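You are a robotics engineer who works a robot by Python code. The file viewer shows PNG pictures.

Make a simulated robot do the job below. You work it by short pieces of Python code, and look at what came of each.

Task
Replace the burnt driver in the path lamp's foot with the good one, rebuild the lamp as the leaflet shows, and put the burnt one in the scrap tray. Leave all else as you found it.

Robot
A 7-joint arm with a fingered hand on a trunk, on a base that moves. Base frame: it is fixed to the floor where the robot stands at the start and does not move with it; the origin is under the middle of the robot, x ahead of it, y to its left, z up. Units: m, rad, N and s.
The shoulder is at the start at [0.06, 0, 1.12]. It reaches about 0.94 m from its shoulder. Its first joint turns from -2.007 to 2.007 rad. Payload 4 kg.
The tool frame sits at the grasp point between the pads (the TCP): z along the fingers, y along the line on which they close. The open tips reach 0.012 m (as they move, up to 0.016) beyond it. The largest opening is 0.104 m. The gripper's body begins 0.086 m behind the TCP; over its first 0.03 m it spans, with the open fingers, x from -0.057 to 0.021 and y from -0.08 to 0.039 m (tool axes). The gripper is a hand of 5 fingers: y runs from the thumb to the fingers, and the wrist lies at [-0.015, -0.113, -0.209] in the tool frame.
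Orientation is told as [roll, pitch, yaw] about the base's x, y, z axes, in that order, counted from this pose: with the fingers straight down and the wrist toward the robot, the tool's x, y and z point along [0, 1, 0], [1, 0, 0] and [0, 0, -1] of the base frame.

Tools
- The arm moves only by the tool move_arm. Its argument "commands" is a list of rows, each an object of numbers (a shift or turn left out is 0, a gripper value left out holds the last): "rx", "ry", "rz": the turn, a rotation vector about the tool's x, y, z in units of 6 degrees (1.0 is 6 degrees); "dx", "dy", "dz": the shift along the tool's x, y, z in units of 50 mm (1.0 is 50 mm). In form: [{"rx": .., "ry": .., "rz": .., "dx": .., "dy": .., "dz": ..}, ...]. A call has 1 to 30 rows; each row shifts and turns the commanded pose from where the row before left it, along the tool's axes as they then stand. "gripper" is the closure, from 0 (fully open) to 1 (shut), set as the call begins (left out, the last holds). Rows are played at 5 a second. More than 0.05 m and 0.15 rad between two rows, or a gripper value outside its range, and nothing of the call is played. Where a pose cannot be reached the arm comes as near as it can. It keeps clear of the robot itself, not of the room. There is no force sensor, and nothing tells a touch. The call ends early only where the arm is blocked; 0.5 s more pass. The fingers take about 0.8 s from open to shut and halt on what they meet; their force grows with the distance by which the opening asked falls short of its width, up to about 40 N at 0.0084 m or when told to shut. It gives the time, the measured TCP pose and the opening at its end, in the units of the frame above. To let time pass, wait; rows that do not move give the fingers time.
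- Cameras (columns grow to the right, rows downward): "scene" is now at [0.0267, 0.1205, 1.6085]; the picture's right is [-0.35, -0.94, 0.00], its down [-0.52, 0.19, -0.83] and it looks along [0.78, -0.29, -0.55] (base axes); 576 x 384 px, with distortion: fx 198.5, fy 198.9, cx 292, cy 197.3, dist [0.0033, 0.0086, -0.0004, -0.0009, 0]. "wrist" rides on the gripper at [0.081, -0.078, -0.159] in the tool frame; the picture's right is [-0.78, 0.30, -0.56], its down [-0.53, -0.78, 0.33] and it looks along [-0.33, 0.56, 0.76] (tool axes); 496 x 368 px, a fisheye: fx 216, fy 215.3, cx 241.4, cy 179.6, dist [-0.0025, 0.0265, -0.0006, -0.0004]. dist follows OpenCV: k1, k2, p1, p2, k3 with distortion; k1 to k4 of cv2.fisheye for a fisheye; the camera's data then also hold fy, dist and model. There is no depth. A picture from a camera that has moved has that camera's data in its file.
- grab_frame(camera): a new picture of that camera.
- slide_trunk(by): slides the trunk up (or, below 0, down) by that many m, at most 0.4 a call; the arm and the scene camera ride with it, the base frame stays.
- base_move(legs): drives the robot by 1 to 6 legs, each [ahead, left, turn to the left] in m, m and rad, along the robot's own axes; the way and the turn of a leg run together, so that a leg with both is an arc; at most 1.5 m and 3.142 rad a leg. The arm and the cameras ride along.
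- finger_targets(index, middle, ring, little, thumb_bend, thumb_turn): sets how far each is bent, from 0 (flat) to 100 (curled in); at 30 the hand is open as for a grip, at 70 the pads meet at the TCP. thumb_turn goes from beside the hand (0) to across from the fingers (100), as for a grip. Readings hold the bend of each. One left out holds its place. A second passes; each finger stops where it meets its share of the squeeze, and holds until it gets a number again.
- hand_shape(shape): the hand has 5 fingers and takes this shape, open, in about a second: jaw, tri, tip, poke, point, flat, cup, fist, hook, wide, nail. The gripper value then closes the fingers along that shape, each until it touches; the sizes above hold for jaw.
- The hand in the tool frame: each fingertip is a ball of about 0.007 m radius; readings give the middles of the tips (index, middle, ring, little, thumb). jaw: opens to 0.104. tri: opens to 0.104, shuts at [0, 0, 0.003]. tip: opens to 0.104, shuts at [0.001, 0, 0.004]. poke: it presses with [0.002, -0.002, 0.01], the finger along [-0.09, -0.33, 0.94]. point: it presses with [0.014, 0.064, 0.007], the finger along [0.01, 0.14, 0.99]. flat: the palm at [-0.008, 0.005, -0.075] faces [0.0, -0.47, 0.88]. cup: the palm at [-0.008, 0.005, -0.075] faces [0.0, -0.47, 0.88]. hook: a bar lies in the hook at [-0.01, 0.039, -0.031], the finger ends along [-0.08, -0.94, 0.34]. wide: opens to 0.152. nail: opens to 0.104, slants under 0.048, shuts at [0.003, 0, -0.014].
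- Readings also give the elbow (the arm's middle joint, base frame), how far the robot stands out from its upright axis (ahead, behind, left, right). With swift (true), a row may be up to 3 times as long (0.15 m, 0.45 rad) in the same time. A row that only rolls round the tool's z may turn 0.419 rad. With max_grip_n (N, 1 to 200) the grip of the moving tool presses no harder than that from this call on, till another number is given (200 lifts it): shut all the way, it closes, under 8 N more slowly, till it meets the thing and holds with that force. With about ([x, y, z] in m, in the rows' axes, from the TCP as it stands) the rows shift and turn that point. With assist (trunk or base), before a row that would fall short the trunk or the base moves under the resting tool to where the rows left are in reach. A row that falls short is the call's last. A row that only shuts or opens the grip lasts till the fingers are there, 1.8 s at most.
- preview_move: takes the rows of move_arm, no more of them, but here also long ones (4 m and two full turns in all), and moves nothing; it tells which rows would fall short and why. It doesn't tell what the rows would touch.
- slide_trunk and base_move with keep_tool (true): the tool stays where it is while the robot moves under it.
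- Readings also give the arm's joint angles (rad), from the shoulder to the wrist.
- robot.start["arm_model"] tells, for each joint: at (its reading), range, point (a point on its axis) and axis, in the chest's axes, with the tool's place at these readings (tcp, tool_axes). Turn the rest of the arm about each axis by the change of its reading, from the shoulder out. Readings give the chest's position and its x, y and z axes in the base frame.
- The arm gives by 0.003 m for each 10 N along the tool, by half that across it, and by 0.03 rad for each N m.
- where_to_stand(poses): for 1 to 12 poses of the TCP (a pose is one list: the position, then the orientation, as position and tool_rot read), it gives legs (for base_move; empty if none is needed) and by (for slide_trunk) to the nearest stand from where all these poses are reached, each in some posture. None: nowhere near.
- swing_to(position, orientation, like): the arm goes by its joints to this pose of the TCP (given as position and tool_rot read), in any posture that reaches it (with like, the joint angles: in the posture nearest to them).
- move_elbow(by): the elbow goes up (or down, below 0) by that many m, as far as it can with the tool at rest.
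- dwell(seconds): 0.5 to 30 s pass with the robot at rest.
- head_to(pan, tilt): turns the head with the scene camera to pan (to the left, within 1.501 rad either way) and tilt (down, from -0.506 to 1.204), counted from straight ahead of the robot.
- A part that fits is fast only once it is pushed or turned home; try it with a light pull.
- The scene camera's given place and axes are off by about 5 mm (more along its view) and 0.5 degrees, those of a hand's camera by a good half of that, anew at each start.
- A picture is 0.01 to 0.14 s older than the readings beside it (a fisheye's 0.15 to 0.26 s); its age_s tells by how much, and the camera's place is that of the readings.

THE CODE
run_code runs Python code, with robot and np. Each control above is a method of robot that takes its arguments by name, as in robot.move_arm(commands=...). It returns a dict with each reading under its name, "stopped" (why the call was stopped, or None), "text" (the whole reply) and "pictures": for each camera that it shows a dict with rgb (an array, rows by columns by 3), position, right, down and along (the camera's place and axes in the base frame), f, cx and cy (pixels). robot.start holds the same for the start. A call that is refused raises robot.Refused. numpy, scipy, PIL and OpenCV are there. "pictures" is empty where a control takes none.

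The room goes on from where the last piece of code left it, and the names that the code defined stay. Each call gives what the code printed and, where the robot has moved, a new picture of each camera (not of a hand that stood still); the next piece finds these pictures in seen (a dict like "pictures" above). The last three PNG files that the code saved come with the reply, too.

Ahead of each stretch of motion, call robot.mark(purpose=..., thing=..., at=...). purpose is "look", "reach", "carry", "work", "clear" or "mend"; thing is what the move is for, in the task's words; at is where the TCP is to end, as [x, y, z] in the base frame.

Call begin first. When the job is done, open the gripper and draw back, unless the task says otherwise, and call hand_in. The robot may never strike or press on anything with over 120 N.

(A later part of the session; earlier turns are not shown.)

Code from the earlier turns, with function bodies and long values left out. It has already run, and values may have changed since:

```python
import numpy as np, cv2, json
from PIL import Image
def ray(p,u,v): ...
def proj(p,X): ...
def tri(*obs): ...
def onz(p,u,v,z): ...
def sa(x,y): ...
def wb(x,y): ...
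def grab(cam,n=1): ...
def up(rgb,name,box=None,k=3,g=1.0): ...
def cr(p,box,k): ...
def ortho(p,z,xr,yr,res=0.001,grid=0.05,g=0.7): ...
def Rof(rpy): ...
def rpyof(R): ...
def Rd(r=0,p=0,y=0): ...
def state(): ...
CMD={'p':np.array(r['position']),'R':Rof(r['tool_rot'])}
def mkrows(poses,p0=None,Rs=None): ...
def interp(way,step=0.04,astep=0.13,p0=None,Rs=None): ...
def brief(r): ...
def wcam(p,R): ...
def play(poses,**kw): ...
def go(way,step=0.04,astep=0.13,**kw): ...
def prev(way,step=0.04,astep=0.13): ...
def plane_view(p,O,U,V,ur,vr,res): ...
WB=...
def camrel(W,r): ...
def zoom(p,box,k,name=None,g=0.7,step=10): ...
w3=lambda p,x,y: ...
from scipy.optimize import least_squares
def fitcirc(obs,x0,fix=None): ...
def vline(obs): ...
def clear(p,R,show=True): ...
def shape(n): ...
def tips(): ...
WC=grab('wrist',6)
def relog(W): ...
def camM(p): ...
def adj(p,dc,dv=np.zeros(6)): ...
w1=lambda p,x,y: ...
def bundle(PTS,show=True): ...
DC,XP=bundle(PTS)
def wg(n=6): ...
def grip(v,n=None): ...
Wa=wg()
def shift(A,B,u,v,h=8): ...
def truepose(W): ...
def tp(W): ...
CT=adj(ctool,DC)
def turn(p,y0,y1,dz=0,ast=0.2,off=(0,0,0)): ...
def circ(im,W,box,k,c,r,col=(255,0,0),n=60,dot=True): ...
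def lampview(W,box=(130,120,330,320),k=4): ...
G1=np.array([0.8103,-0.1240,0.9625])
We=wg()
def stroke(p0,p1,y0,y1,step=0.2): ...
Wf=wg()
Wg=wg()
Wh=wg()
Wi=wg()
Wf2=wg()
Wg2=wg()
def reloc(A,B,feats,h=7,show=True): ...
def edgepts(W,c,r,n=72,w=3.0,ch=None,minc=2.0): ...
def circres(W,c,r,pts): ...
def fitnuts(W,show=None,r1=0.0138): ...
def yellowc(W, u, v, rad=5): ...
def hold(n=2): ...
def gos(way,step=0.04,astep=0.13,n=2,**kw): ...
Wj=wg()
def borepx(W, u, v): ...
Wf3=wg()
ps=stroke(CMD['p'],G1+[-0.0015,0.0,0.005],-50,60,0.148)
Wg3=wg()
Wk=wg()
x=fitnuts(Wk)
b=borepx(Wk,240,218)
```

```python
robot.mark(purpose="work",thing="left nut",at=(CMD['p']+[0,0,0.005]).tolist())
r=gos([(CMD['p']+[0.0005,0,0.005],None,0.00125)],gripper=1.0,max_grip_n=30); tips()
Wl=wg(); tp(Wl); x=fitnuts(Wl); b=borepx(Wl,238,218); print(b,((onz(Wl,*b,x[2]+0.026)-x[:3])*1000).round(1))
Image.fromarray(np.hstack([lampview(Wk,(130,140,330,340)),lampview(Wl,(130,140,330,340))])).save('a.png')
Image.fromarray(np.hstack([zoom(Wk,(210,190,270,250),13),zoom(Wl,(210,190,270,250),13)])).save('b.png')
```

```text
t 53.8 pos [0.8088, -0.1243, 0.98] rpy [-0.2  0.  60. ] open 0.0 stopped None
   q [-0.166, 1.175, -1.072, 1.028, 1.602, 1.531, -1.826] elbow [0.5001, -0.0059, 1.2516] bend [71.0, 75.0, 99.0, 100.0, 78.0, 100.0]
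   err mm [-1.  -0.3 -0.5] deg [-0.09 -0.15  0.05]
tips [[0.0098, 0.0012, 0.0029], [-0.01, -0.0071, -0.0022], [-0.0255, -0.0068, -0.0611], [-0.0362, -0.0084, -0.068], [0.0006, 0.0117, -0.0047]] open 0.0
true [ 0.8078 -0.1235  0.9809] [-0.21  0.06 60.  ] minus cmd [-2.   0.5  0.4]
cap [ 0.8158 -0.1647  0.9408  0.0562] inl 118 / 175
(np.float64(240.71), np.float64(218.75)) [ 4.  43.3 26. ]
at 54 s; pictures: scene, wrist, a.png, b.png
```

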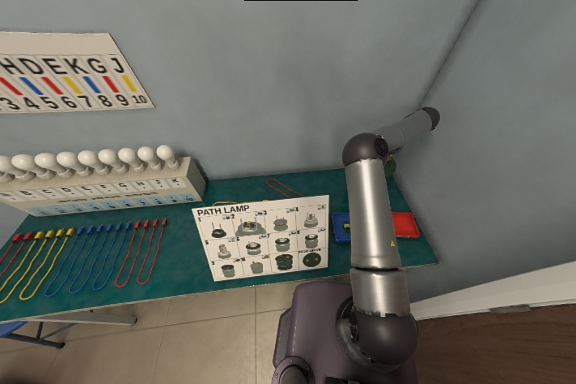

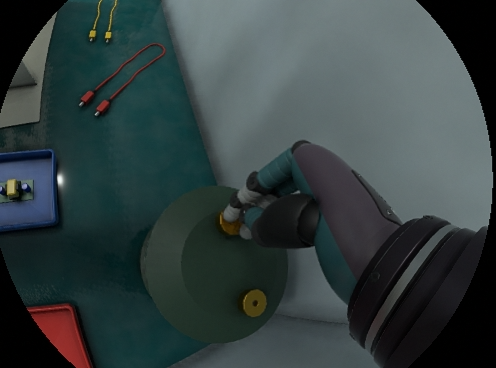

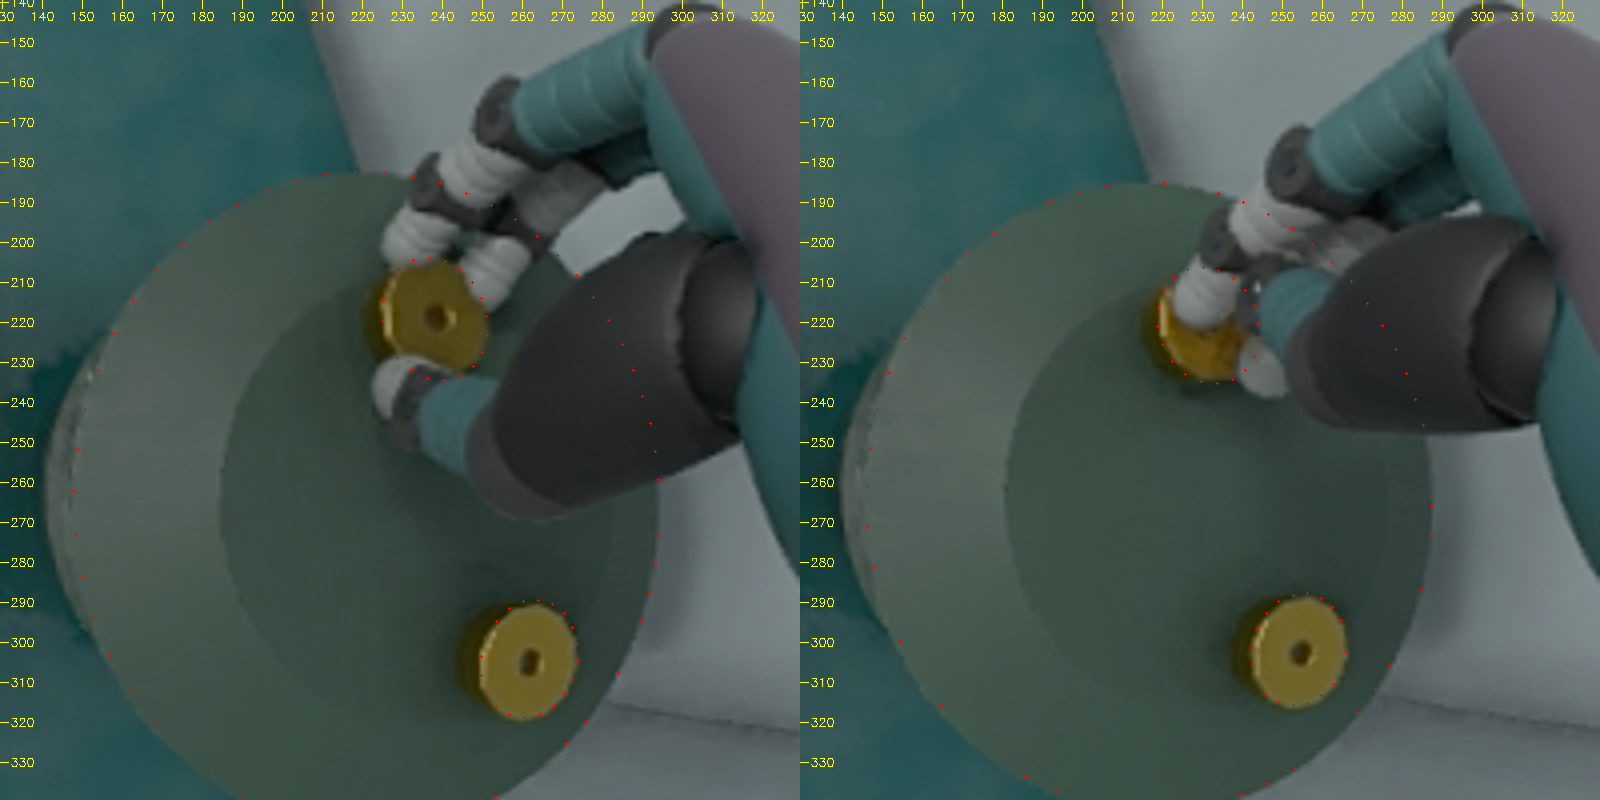

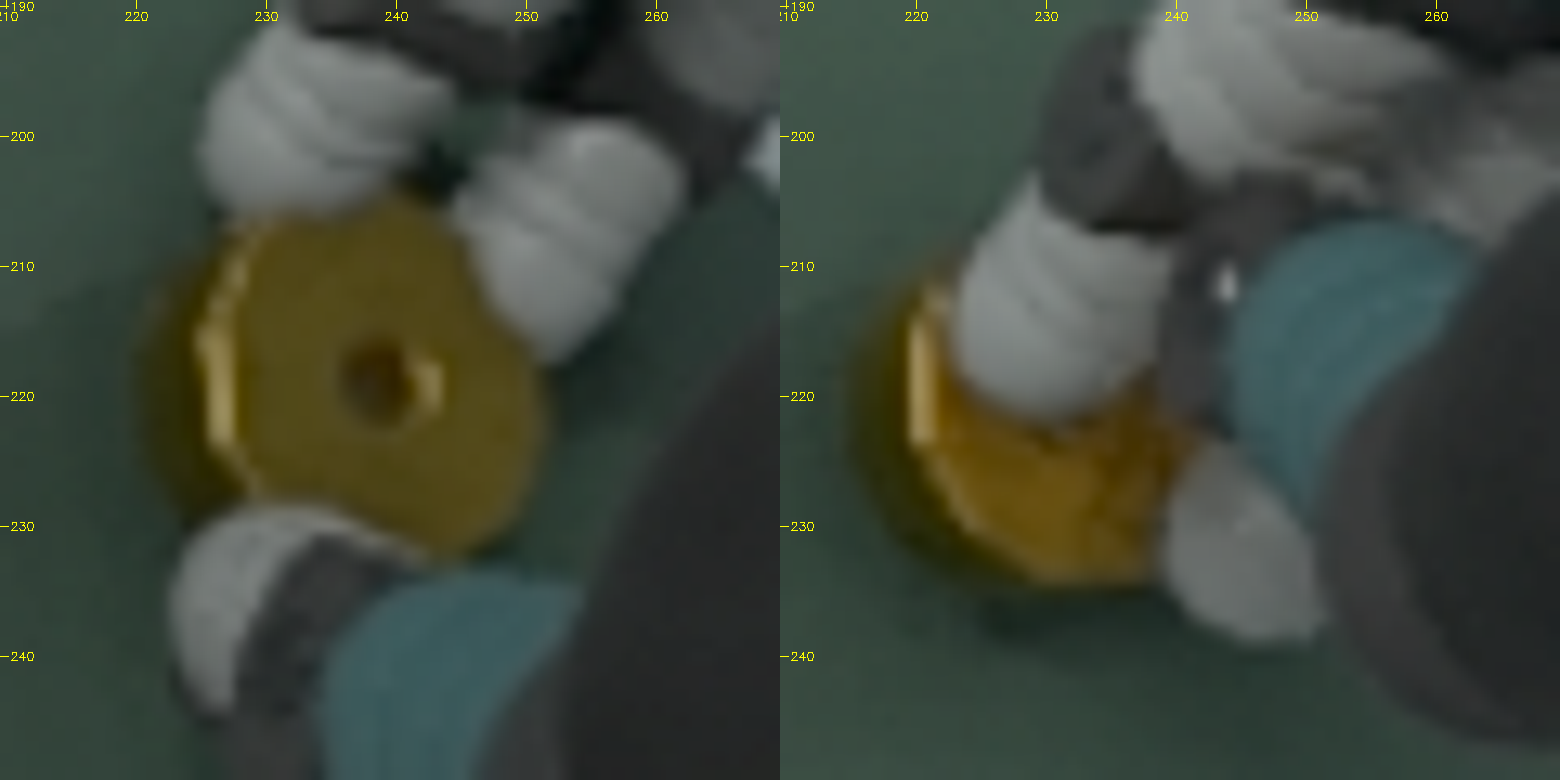

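```python
robot.mark(purpose="mend",thing="left nut",at=G1.tolist())
ps=hold(3)+interp([(G1+[0,0,0.001],None,0.007)])
r=play(ps+[ps[-1]]*2,gripper=0.55); tips()
Wm=wg(10); tp(Wm)
def outline(W,c,z=0.9655,n=180):
    # radial profile of yellowness on the plane z
    a=W['rgb'].astype(np.float32); Y=(a[...,0]+a[...,1])/2-a[...,2]*1.0
    th=np.linspace(0,2*np.pi,n,endpoint=False); rr=np.arange(0.010,0.019,0.0001)
    P=np.stack([c[0]+rr[None]*np.cos(th)[:,None],c[1]+rr[None]*np.sin(th)[:,None],np.full((n,len(rr)),z)],2).reshape(-1,3)
    uv=proj(W,P).astype(np.float32).reshape(n,len(rr),2)
    pr=cv2.remap(cv2.GaussianBlur(a[...,0],(0,0),0.4),uv[...,0],uv[...,1],cv2.INTER_CUBIC)
    g=-(pr[:,8:]-pr[:,:-8]); g=np.clip(g-0.6*g.max(1,keepdims=True),0,None); r=(g*rr[4:-4]).sum(1)/g.sum(1)
    return th,r
def harm(W,u,v):
    c=onz(W,u,v,0.9655); th,r=outline(W,c)
    out=[]
    for k in (8,10,12,14,16,18,20,24):
        A=np.stack([np.ones_like(th),np.cos(th),np.sin(th),np.cos(2*th),np.sin(2*th),np.cos(3*th),np.sin(3*th),np.cos(k*th),np.sin(k*th)],1)
        so=least_squares(lambda x:(A@x-r)*1000,np.r_[0.014,np.zeros(8)],loss='cauchy',f_scale=0.3,x_scale=0.001); x=so.x
        out.append('%d:%.2f@%4.1f'%(k,np.hypot(x[7],x[8])*1000,np.degrees(np.arctan2(x[8],x[7])/k)%(360/k)))
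    return ' '.join(out)
for nm,W,u,v in [('n1 WB',adj(WB,DC),191.3,140.9),('n1 WC',adj(WC,DC),218.7,227),('n1 We',We,238.9,219.3),('n1 Wi',Wi,241.3,218.3),('n1 Wm',Wm,*borepx(Wm,240,218)),
   ('n2 Wg',Wg,270.1,301),('n2 Wh',Wh,268.9,301.9),('n2 Wg2',Wg2,266.5,304),('n2 Wk',Wk,262,305),('n2 Wl',Wl,254.5,302.5),('n2 Wm',Wm,*borepx(Wm,266,305))]:
    print(nm,harm(W,u,v))
ims=[]
for W,u,v in [(adj(WC,DC),218.7,227),(We,238.9,219.3),(Wi,241.3,218.3),(Wm,*borepx(Wm,240,218)),(Wm,*borepx(Wm,266,305)),(Wl,254.5,302.5)]:
    c_=onz(W,u,v,0.9655); ims.append(ortho(W,0.9655,(c_[0]-0.025,c_[0]+0.025),(c_[1]-0.025,c_[1]+0.025),0.0001,0,0.6)[:499,:499])
Image.fromarray(np.vstack([np.hstack(ims[:3]),np.hstack(ims[3:])])).save('a.png')
```

```text
t 57.4 pos [0.8088, -0.1226, 0.9627] rpy [-0.2  0.2 60. ] open 0.0472 stopped None
   q [-0.166, 1.196, -1.052, 1.037, 1.607, 1.504, -1.845] elbow [0.5061, -0.0084, 1.2469] bend [52.0, 52.0, 95.0, 96.0, 52.0, 100.0]
   err mm [-1.5  1.4 -0.8] deg [-0.23 -0.06  0.05]
tips [[0.0092, 0.0303, 0.0042], [-0.0075, 0.0311, 0.0046], [-0.0253, -0.0075, -0.0563], [-0.0362, -0.0088, -0.0619], [0.0, -0.0319, 0.0027]] open 0.0472
true [ 0.8086 -0.1237  0.9635] [-0.21  0.19 60.01] minus cmd [-1.7  0.3  0. ]
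n1 WB 8:0.01@41.4 10:0.10@27.6 12:0.07@12.6 14:0.08@ 4.5 16:0.04@ 3.3 18:0.05@ 6.6 20:0.02@ 7.3 24:0.02@ 2.0
n1 WC 8:0.04@40.4 10:0.02@23.1 12:0.10@ 9.4 14:0.03@ 6.2 16:0.01@12.5 18:0.02@10.8 20:0.02@10.6 24:0.04@ 1.7
n1 We 8:0.08@12.4 10:0.05@12.6 12:0.11@10.5 14:0.04@ 2.2 16:0.06@ 6.0 18:0.06@12.6 20:0.02@16.3 24:0.02@ 5.4
n1 Wi 8:0.10@27.0 10:0.05@19.6 12:0.17@23.2 14:0.01@22.3 16:0.06@ 3.5 18:0.07@11.5 20:0.02@13.3 24:0.01@ 9.1
n1 Wm 8:0.09@43.8 10:0.05@29.9 12:0.09@14.4 14:0.09@17.7 16:0.04@19.5 18:0.01@ 3.3 20:0.05@ 4.3 24:0.05@12.3
n2 Wg 8:0.06@ 4.4 10:0.12@ 0.3 12:0.13@ 9.3 14:0.05@ 4.0 16:0.03@ 2.1 18:0.01@17.5 20:0.03@15.2 24:0.01@12.7
n2 Wh 8:0.06@ 7.3 10:0.06@33.8 12:0.18@ 9.0 14:0.07@ 5.9 16:0.05@ 4.2 18:0.04@20.0 20:0.02@ 4.1 24:0.01@ 2.8
n2 Wg2 8:0.03@ 9.8 10:0.04@29.3 12:0.16@11.3 14:0.02@23.3 16:0.02@ 4.2 18:0.05@ 1.7 20:0.02@ 9.3 24:0.03@10.1
n2 Wk 8:0.04@ 8.6 10:0.03@ 0.3 12:0.18@ 8.8 14:0.06@ 1.7 16:0.07@ 7.6 18:0.04@ 0.3 20:0.02@ 1.5 24:0.03@ 7.5
n2 Wl 8:0.06@19.0 10:0.03@ 0.2 12:0.16@11.3 14:0.02@11.1 16:0.02@11.4 18:0.03@ 4.6 20:0.02@11.4 24:0.01@10.6
n2 Wm 8:0.03@ 2.3 10:0.01@21.9 12:0.17@ 9.5 14:0.02@ 7.2 16:0.04@ 6.4 18:0.02@ 9.0 20:0.03@ 6.6 24:0.02@ 7.0
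at 57 s; pictures: scene, wrist, a.png
```

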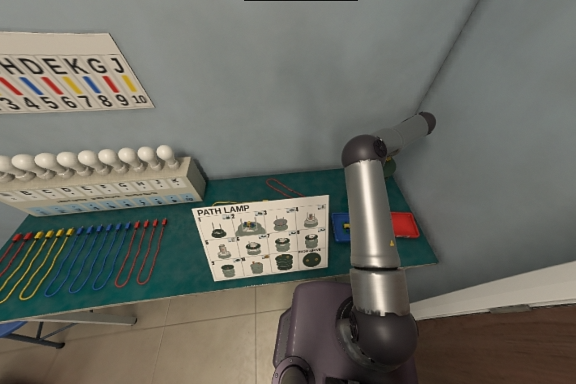

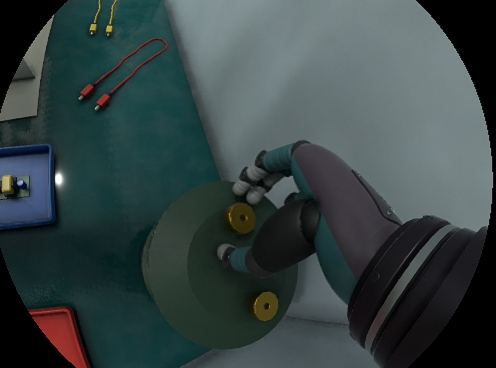

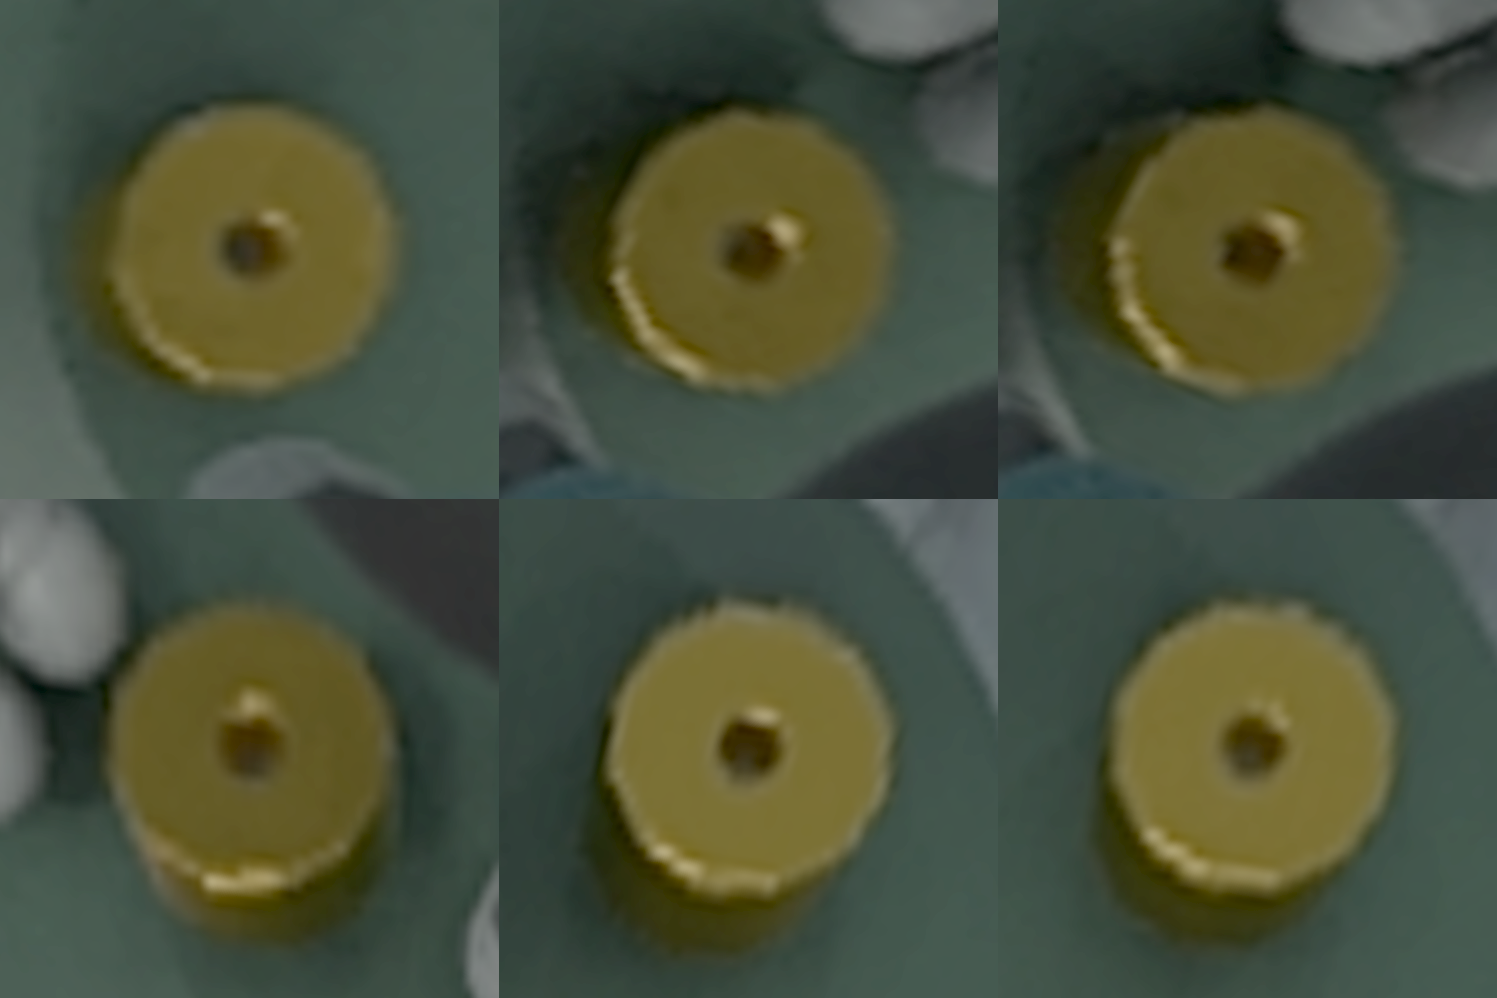

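```python
def nutc(W,u,v,z=0.9655):
    c=onz(W,u,v,z)
    for it in range(2):
        th,r=outline(W,c,z)
        A=np.stack([np.ones_like(th),np.cos(th),np.sin(th)],1)
        x=least_squares(lambda x:(A@x-r)*1000,[0.014,0,0],loss='cauchy',f_scale=0.3,x_scale=0.001).x
        c=c+[x[1],x[2],0]
    return c,x[0]
for nm,W,b1,b2 in [('WB',adj(WB,DC),(191.3,140.9),(238.7,167.4)),('WC',adj(WC,DC),(218.7,227),None),('We',We,(238.9,219.3),None),('Wi',Wi,(241.3,218.3),None),('Wm',Wm,borepx(Wm,240,218),borepx(Wm,266,305)),('Wg',Wg,(239.3,218),(270.1,301)),('Wg3',Wg3,(241,218.6),(266.5,305)),('Wk',Wk,(238.5,218.8),(262,305))]:
    x=fitnuts(W); z=x[2]+0.0255; c1,r1=nutc(W,*b1,z); s_='%s n1 %s r %.1f'%(nm,((c1-x[:3])*1000).round(2)[:2],r1*1000)
    if b2: c2,r2=nutc(W,*b2,z); s_+=' n2 %s r %.1f diff %s'%(((c2-x[:3])*1000).round(2)[:2],r2*1000,((c1-c2)*1000).round(2)[:2])
    print(s_)
zoom(Wm,(205,185,295,330),8,'a.png',0.55);
```

```text
cap [ 0.8176 -0.1645  0.9386  0.0559] inl 139 / 187
WB n1 [-5.06 41.38] r 14.0 n2 [  8.64 -42.24] r 14.0 diff [-13.7   83.62]
cap [ 0.8166 -0.163   0.9399  0.0568] inl 87 / 152
WC n1 [-6.42 40.84] r 14.1
cap [ 0.8147 -0.1638  0.9392  0.0573] inl 74 / 150
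We n1 [-6.8  40.77] r 14.0
cap [ 0.8166 -0.1636  0.9404  0.0569] inl 79 / 159
Wi n1 [-6.54 40.31] r 14.1
cap [ 0.8162 -0.1654  0.9409  0.0566] inl 112 / 163
Wm n1 [-5.58 42.26] r 14.2 n2 [  7.67 -41.79] r 14.1 diff [-13.26  84.05]
cap [ 0.8171 -0.1657  0.9392  0.0566] inl 98 / 157
Wg n1 [-6.05 43.02] r 14.6 n2 [  8.61 -41.89] r 14.1 diff [-14.66  84.9 ]
cap [ 0.818  -0.1648  0.9399  0.0561] inl 87 / 145
Wg3 n1 [-6.67 41.86] r 14.2 n2 [  9.16 -41.51] r 14.0 diff [-15.83  83.37]
cap [ 0.8158 -0.1648  0.9401  0.0564] inl 109 / 159
Wk n1 [-5.16 43.26] r 14.4 n2 [  7.48 -41.63] r 14.0 diff [-12.64  84.88]
at 57 s; pictures: a.png
```

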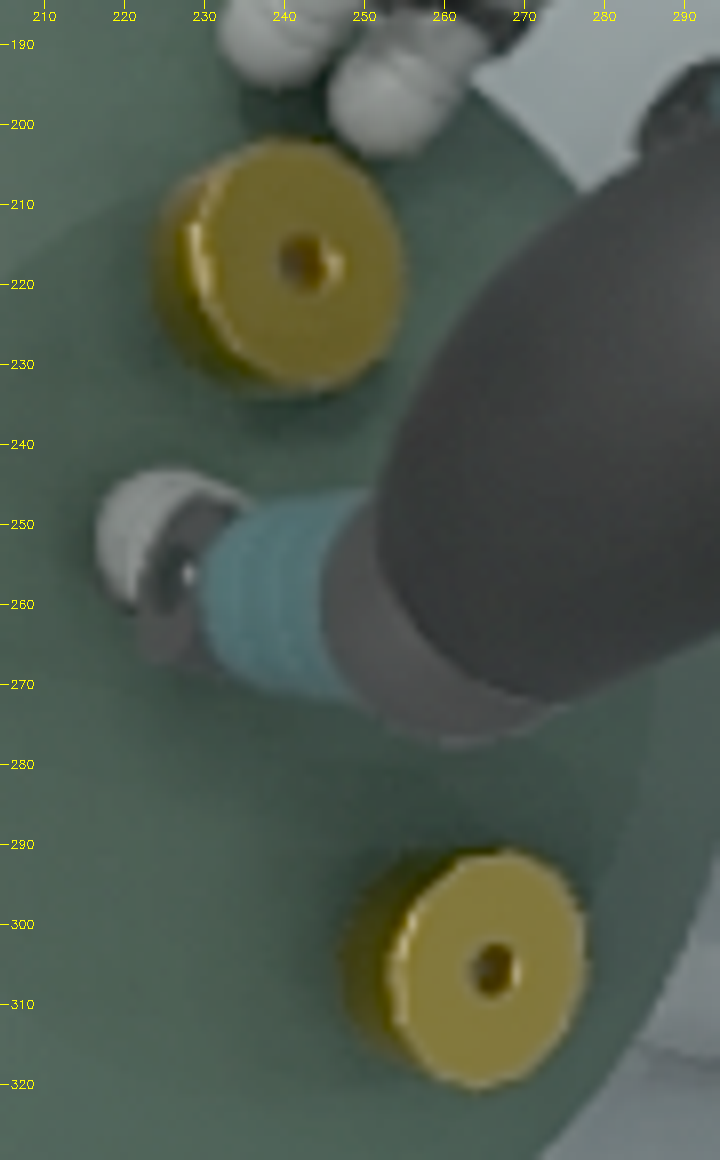

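```python
print(onz(CT,*borepx(Wm,240,218),-0.002))
robot.mark(purpose="work",thing="left nut",at=(G1+[0,0,0.016]).tolist())
GP=np.array([0.8115,-0.1232,0.962])
r=gos([(GP,None,0.005)],n=0)
grip(1.0,40)
Wn=wg(); tp(Wn)
r=gos([(GP+[0,0,0.012],None,0.002)],n=3); tips()
Wo=wg(); tp(Wo); x=fitnuts(Wo); b=borepx(Wo,240,218); print(b,((onz(Wo,*b,x[2]+0.026)-x[:3])*1000).round(1))
Image.fromarray(np.hstack([lampview(Wn,(130,140,330,340)),lampview(Wo,(130,140,330,340))])).save('a.png')
Image.fromarray(np.hstack([zoom(Wn,(210,190,270,250),13),zoom(Wo,(210,190,270,250),13)])).save('b.png')
```

```text
[-0.0018  0.0018 -0.002 ]
t 58.0 pos [0.8107, -0.1222, 0.9636] rpy [-0.2  0.2 59.9] open 0.0475 stopped None
   q [-0.164, 1.197, -1.051, 1.026, 1.606, 1.504, -1.84] elbow [0.5018, -0.0061, 1.2485] bend [52.0, 52.0, 95.0, 96.0, 52.0, 100.0]
   err mm [-0.8  1.   1.6] deg [-0.23 -0.06 -0.07]
t 59.4 pos [0.811, -0.1228, 0.9629] rpy [-0.3  0.3 59.9] open 0.0235 stopped None
   q [-0.162, 1.197, -1.052, 1.025, 1.606, 1.504, -1.836] elbow [0.5021, -0.0075, 1.2492] bend [61.0, 58.0, 95.0, 96.0, 61.0, 100.0]
tips [[0.0092, 0.0183, 0.0039], [-0.0078, 0.0232, 0.0047], [-0.0253, -0.0075, -0.0563], [-0.0362, -0.0088, -0.0619], [-0.0001, -0.0206, 0.0034]] open 0.0235
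true [ 0.809  -0.1243  0.9641] [-0.21  0.29 59.97] minus cmd [-2.5 -1.1  2.1]
t 61.7 pos [0.8119, -0.1242, 0.9676] rpy [-0.1 -0.1 60. ] open 0.0139 stopped None
   q [-0.162, 1.185, -1.047, 1.033, 1.599, 1.508, -1.84] elbow [0.5007, -0.0083, 1.2523] bend [62.0, 68.0, 100.0, 100.0, 62.0, 100.0]
   err mm [ 0.4 -1.  -6.4] deg [-0.01 -0.13  0.05]
tips [[0.0095, 0.0171, 0.0047], [-0.0138, 0.0114, 0.0011], [-0.0249, -0.0044, -0.0654], [-0.0373, -0.0056, -0.0703], [-0.0005, -0.016, 0.0022]] open 0.0139
true [ 0.8098 -0.1258  0.967 ] [-0.17  0.09 59.86] minus cmd [-1.7 -2.6 -7. ]
cap [ 0.8173 -0.1668  0.9405  0.0566] inl 99 / 159
(np.float64(239.97), np.float64(217.07)) [-5.6 42.4 26. ]
at 62 s; pictures: scene, wrist, a.png, b.png
```

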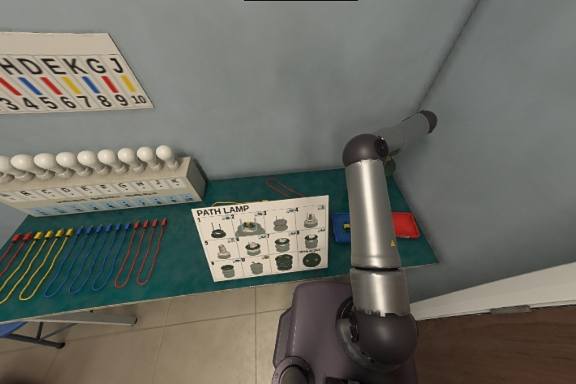

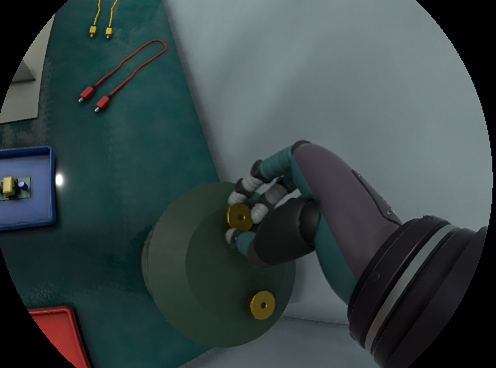

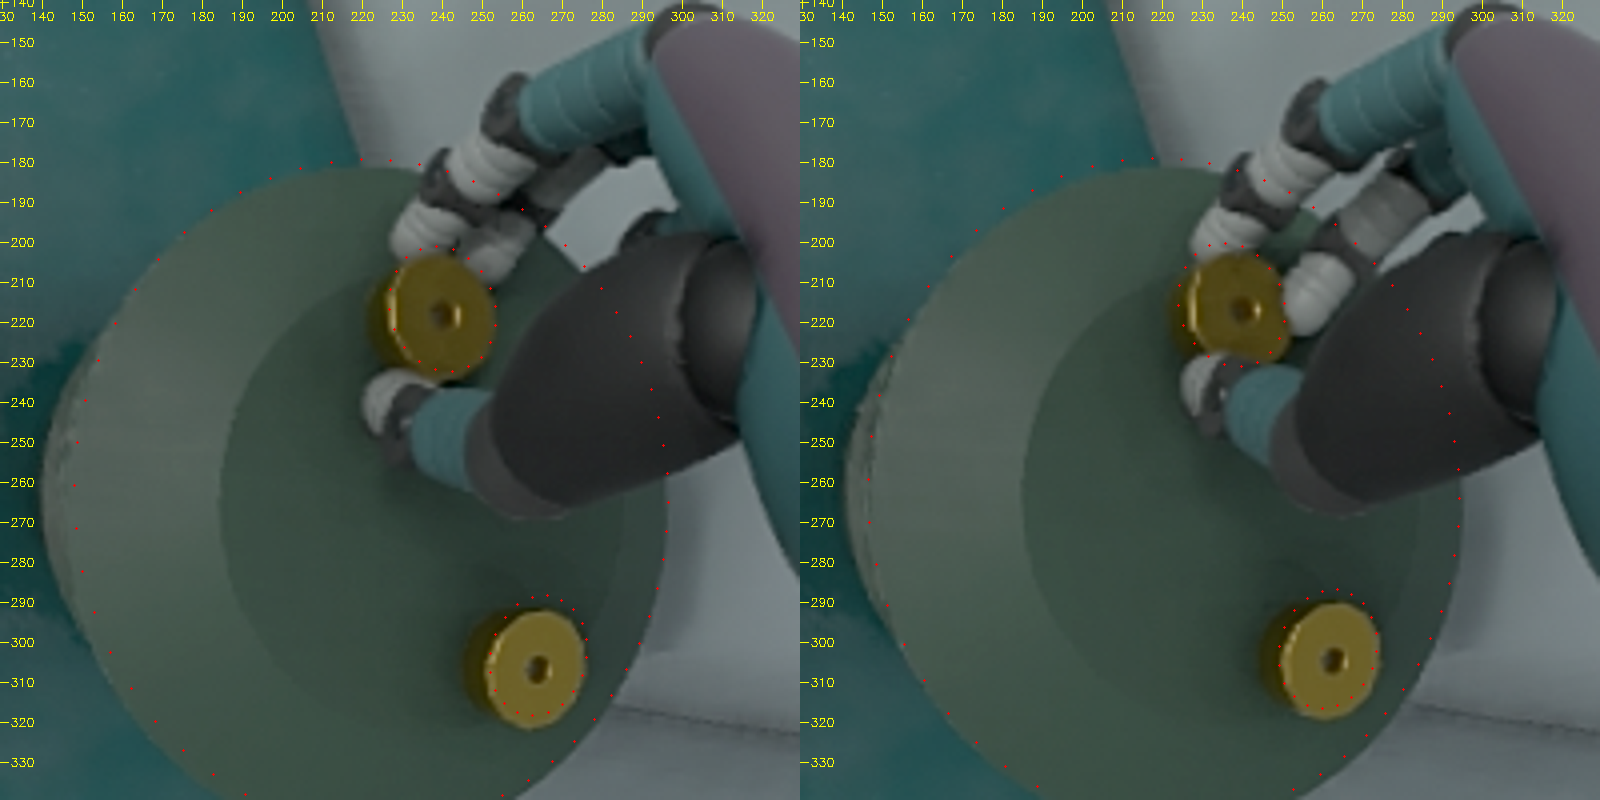

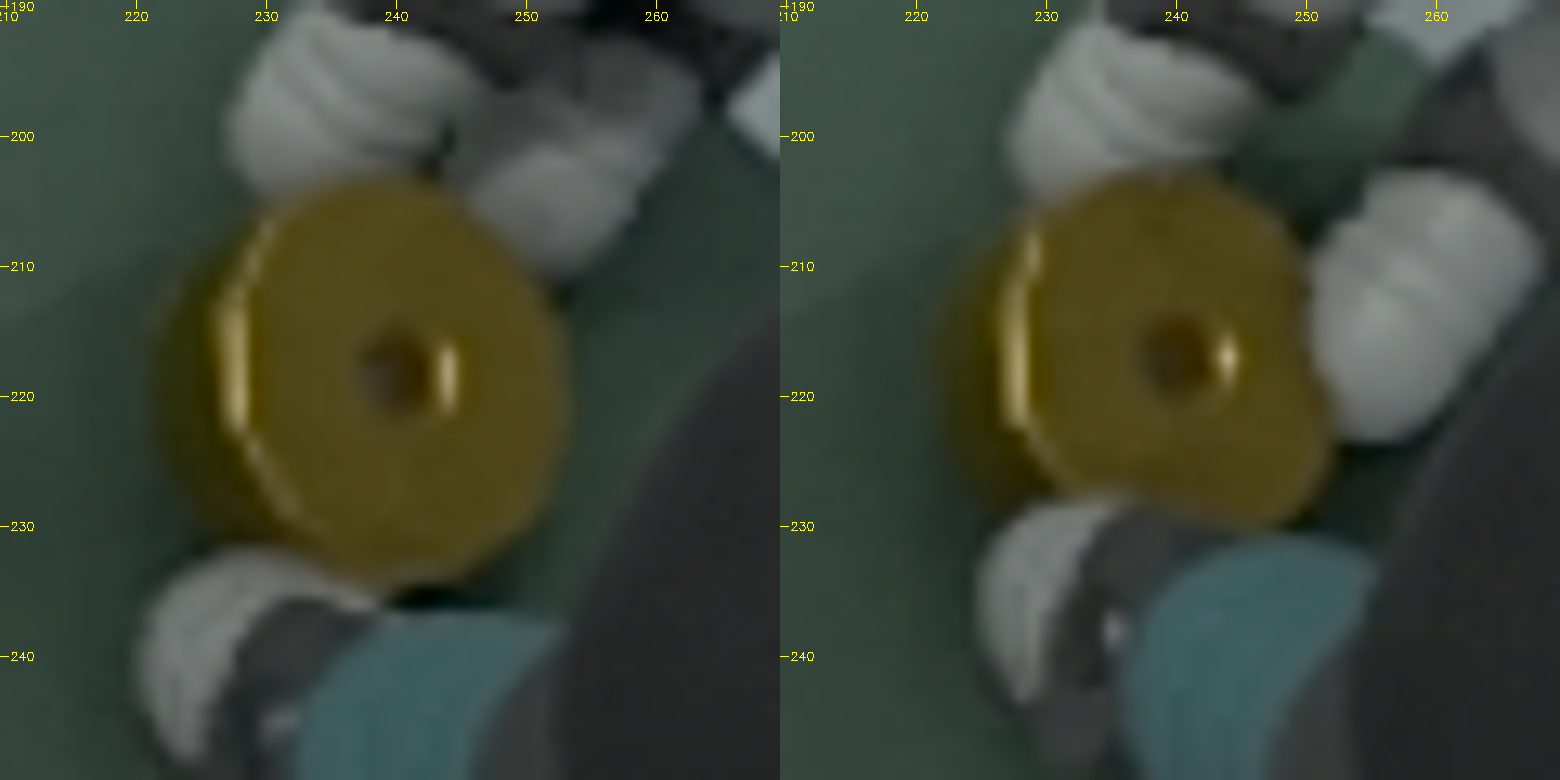

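```python
fe2=[(103,105,.805),(87,95,.805),(93,30,.805),(109,32,.805),(158,43,.802),(50,150,.815),(53,222,.815),(22,186,.815),(70,312,.815),(36,115,.801)]
for nm0,B in [('Wn',Wn),('Wo',Wo),('Wk',Wk),('Wj',Wj),('Wl',Wl)]:
    Bh=reloc(Wm,B,fe2)
    b2=borepx(Wm,266,305); X2=onz(Wm,*b2,0.9655); b=borepx(B,*proj(Bh,X2)[0]); 
    print(nm0,'nut2 moved px',(np.array(b)-proj(Bh,X2)[0]).round(2),'mm',((onz(Bh,*b,0.9655)-X2)*1000).round(1)); fitnuts(Bh)
fitnuts(Wm)
Image.fromarray(np.hstack([zoom(W,(130,210,180,310),9,g=0.5) for W in (Wm,Wn,Wo)])).save('a.png')
Sx=grab('scene',3); zoom(Sx,(330,90,450,220),8,'b.png');
```

```text
10 dpos [1.6 1.3 0.1] drot [-0.06  0.04  0.05] rms 0.37
Wn nut2 moved px [-0.06  0.02] mm [-0.1  0.   0. ]
cap [ 0.8162 -0.1655  0.9408  0.0566] inl 113 / 166
10 dpos [0.  1.6 1.2] drot [0.04 0.15 0.22] rms 0.38
Wo nut2 moved px [ 0.31 -0.84] mm [0.5 0.7 0. ]
cap [ 0.8168 -0.1647  0.9413  0.0565] inl 112 / 166
10 dpos [ 0.2 -0.5  1.1] drot [-0.06 -0.01  0.05] rms 0.3
Wk nut2 moved px [-0.03 -0.07] mm [0.  0.1 0. ]
cap [ 0.8161 -0.1654  0.9413  0.0566] inl 114 / 164
10 dpos [-0.9  0.5  0.7] drot [-0.03  0.02  0.06] rms 0.42
Wj nut2 moved px [ 0.04 -0.09] mm [0.1 0.1 0. ]
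cap [ 0.8164 -0.1655  0.9408  0.0565] inl 113 / 155
10 dpos [ 0.7 -0.8  0.4] drot [-0.01  0.06  0.04] rms 0.59
Wl nut2 moved px [ 0.18 -0.13] mm [0.2 0.1 0. ]
cap [ 0.8163 -0.1654  0.9411  0.0564] inl 109 / 166
cap [ 0.8162 -0.1654  0.9409  0.0566] inl 112 / 163
at 62 s; pictures: a.png, b.png
```

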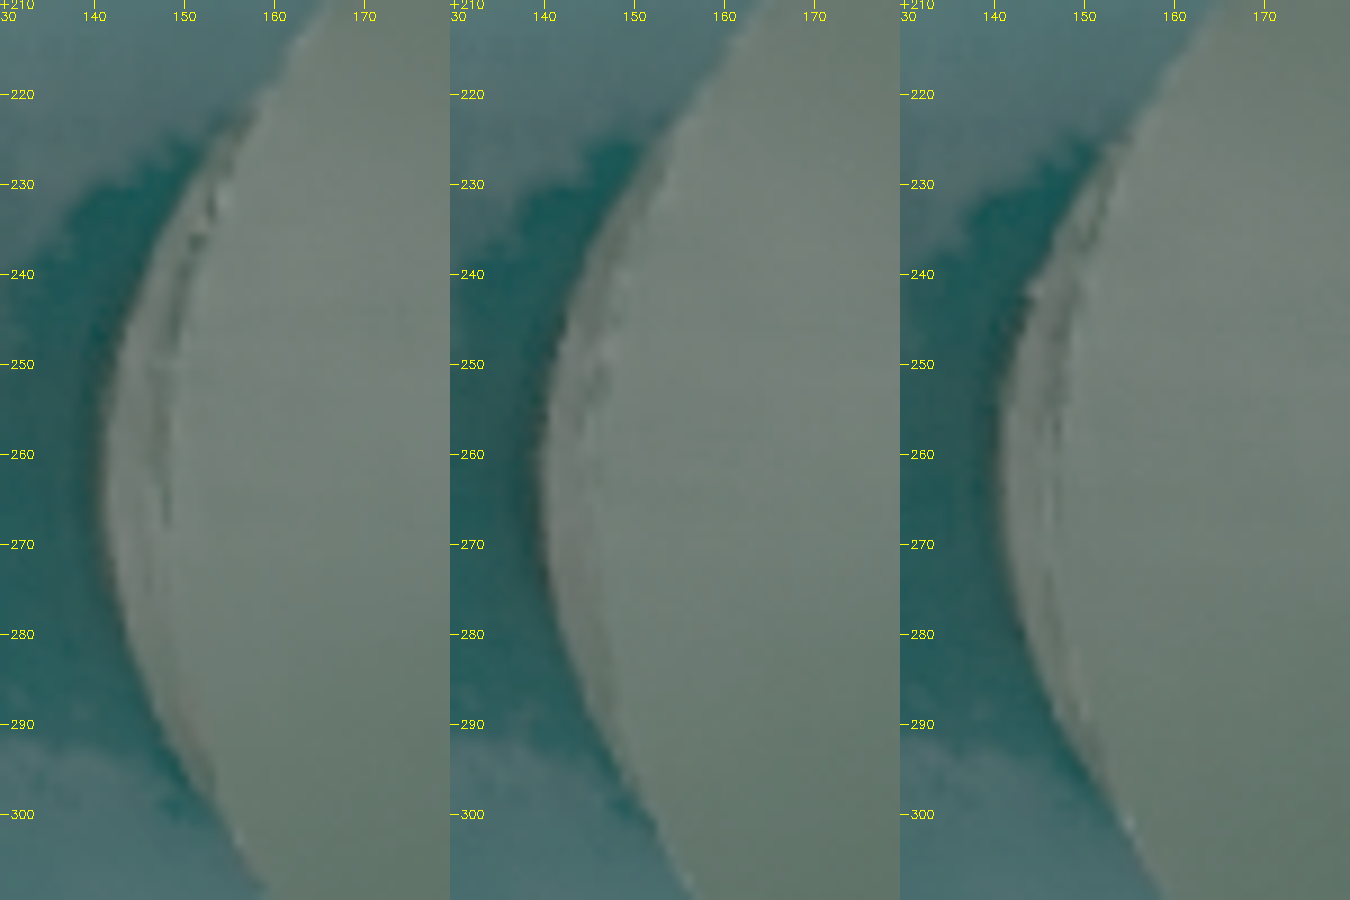

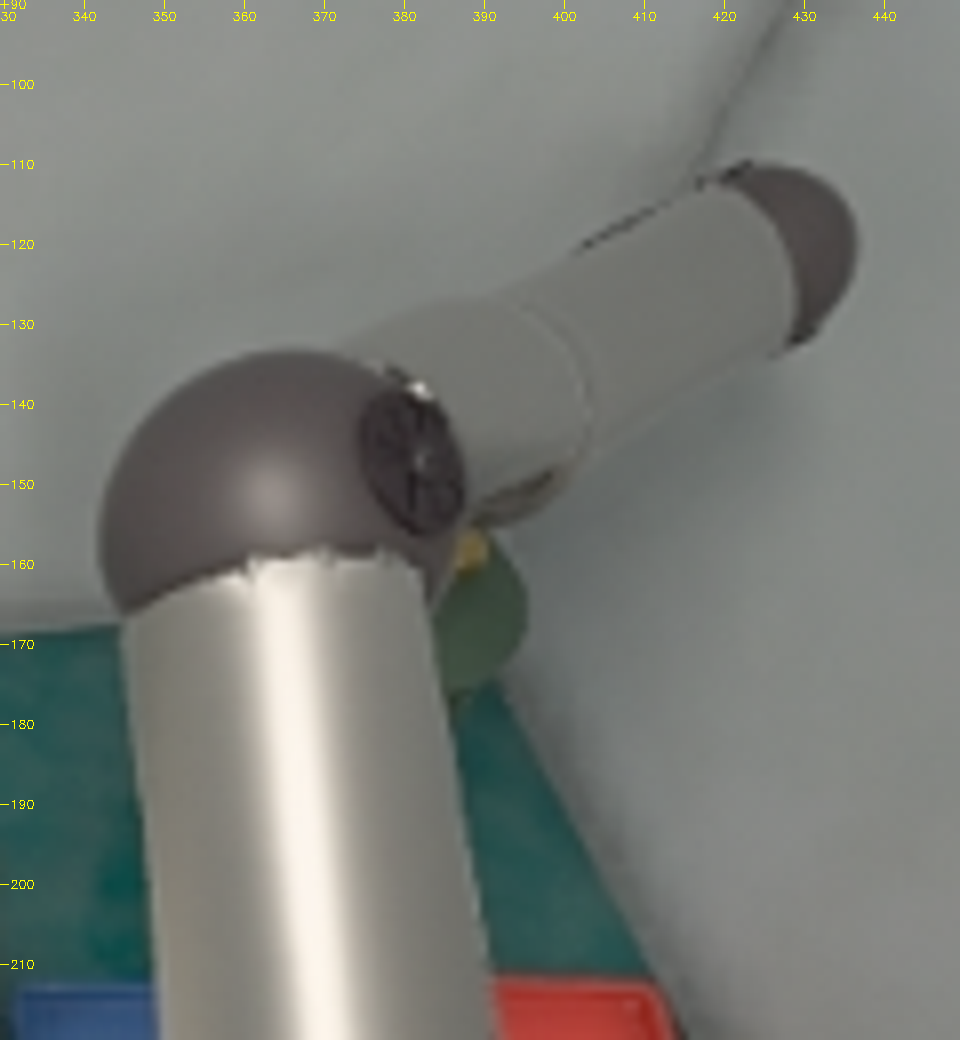

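```python
robot.mark(purpose="work",thing="left nut",at=(CMD['p']+[0,0,0.004]).tolist())
r=gos([(CMD['p']+[0,0,0.004],None,0.002)],n=3); tips()
Wp=wg(); tp(Wp)
Bh=reloc(Wm,Wp,fe2); X2=onz(Wm,*borepx(Wm,266,305),0.9655); b=borepx(Wp,*proj(Bh,X2)[0]); print('nut2 moved mm',((onz(Bh,*b,0.9655)-X2)*1000).round(1)); fitnuts(Bh)
Image.fromarray(np.hstack([lampview(Wo,(130,140,330,340)),lampview(Wp,(130,140,330,340))])).save('a.png')
Image.fromarray(np.hstack([zoom(Wo,(210,190,270,250),13),zoom(Wp,(210,190,270,250),13)])).save('b.png')
```

```text
t 62.7 pos [0.8116, -0.1245, 0.9698] rpy [-0.2  0.2 60. ] open 0.0134 stopped None
   q [-0.169, 1.19, -1.072, 1.035, 1.614, 1.522, -1.836] elbow [0.5044, -0.0054, 1.251] bend [61.0, 67.0, 100.0, 100.0, 63.0, 100.0]
   err mm [ 0.1 -1.3 -8.2] deg [-0.31 -0.08  0.05]
tips [[0.0095, 0.0171, 0.0047], [-0.0129, 0.0133, 0.0021], [-0.0249, -0.0044, -0.0654], [-0.0373, -0.0056, -0.0703], [-0.0018, -0.0147, 0.0017]] open 0.0134
true [ 0.8093 -0.1245  0.9679] [5.000e-02 2.200e-01 5.991e+01] minus cmd [ -2.2  -1.3 -10.1]
10 dpos [ 0.2 -0.5  1.2] drot [-0.01 -0.14  0.03] rms 0.41
nut2 moved mm [-0.1  0.7  0. ]
cap [ 0.8166 -0.1648  0.9411  0.0563] inl 121 / 168
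at 63 s; pictures: scene, wrist, a.png, b.png
```

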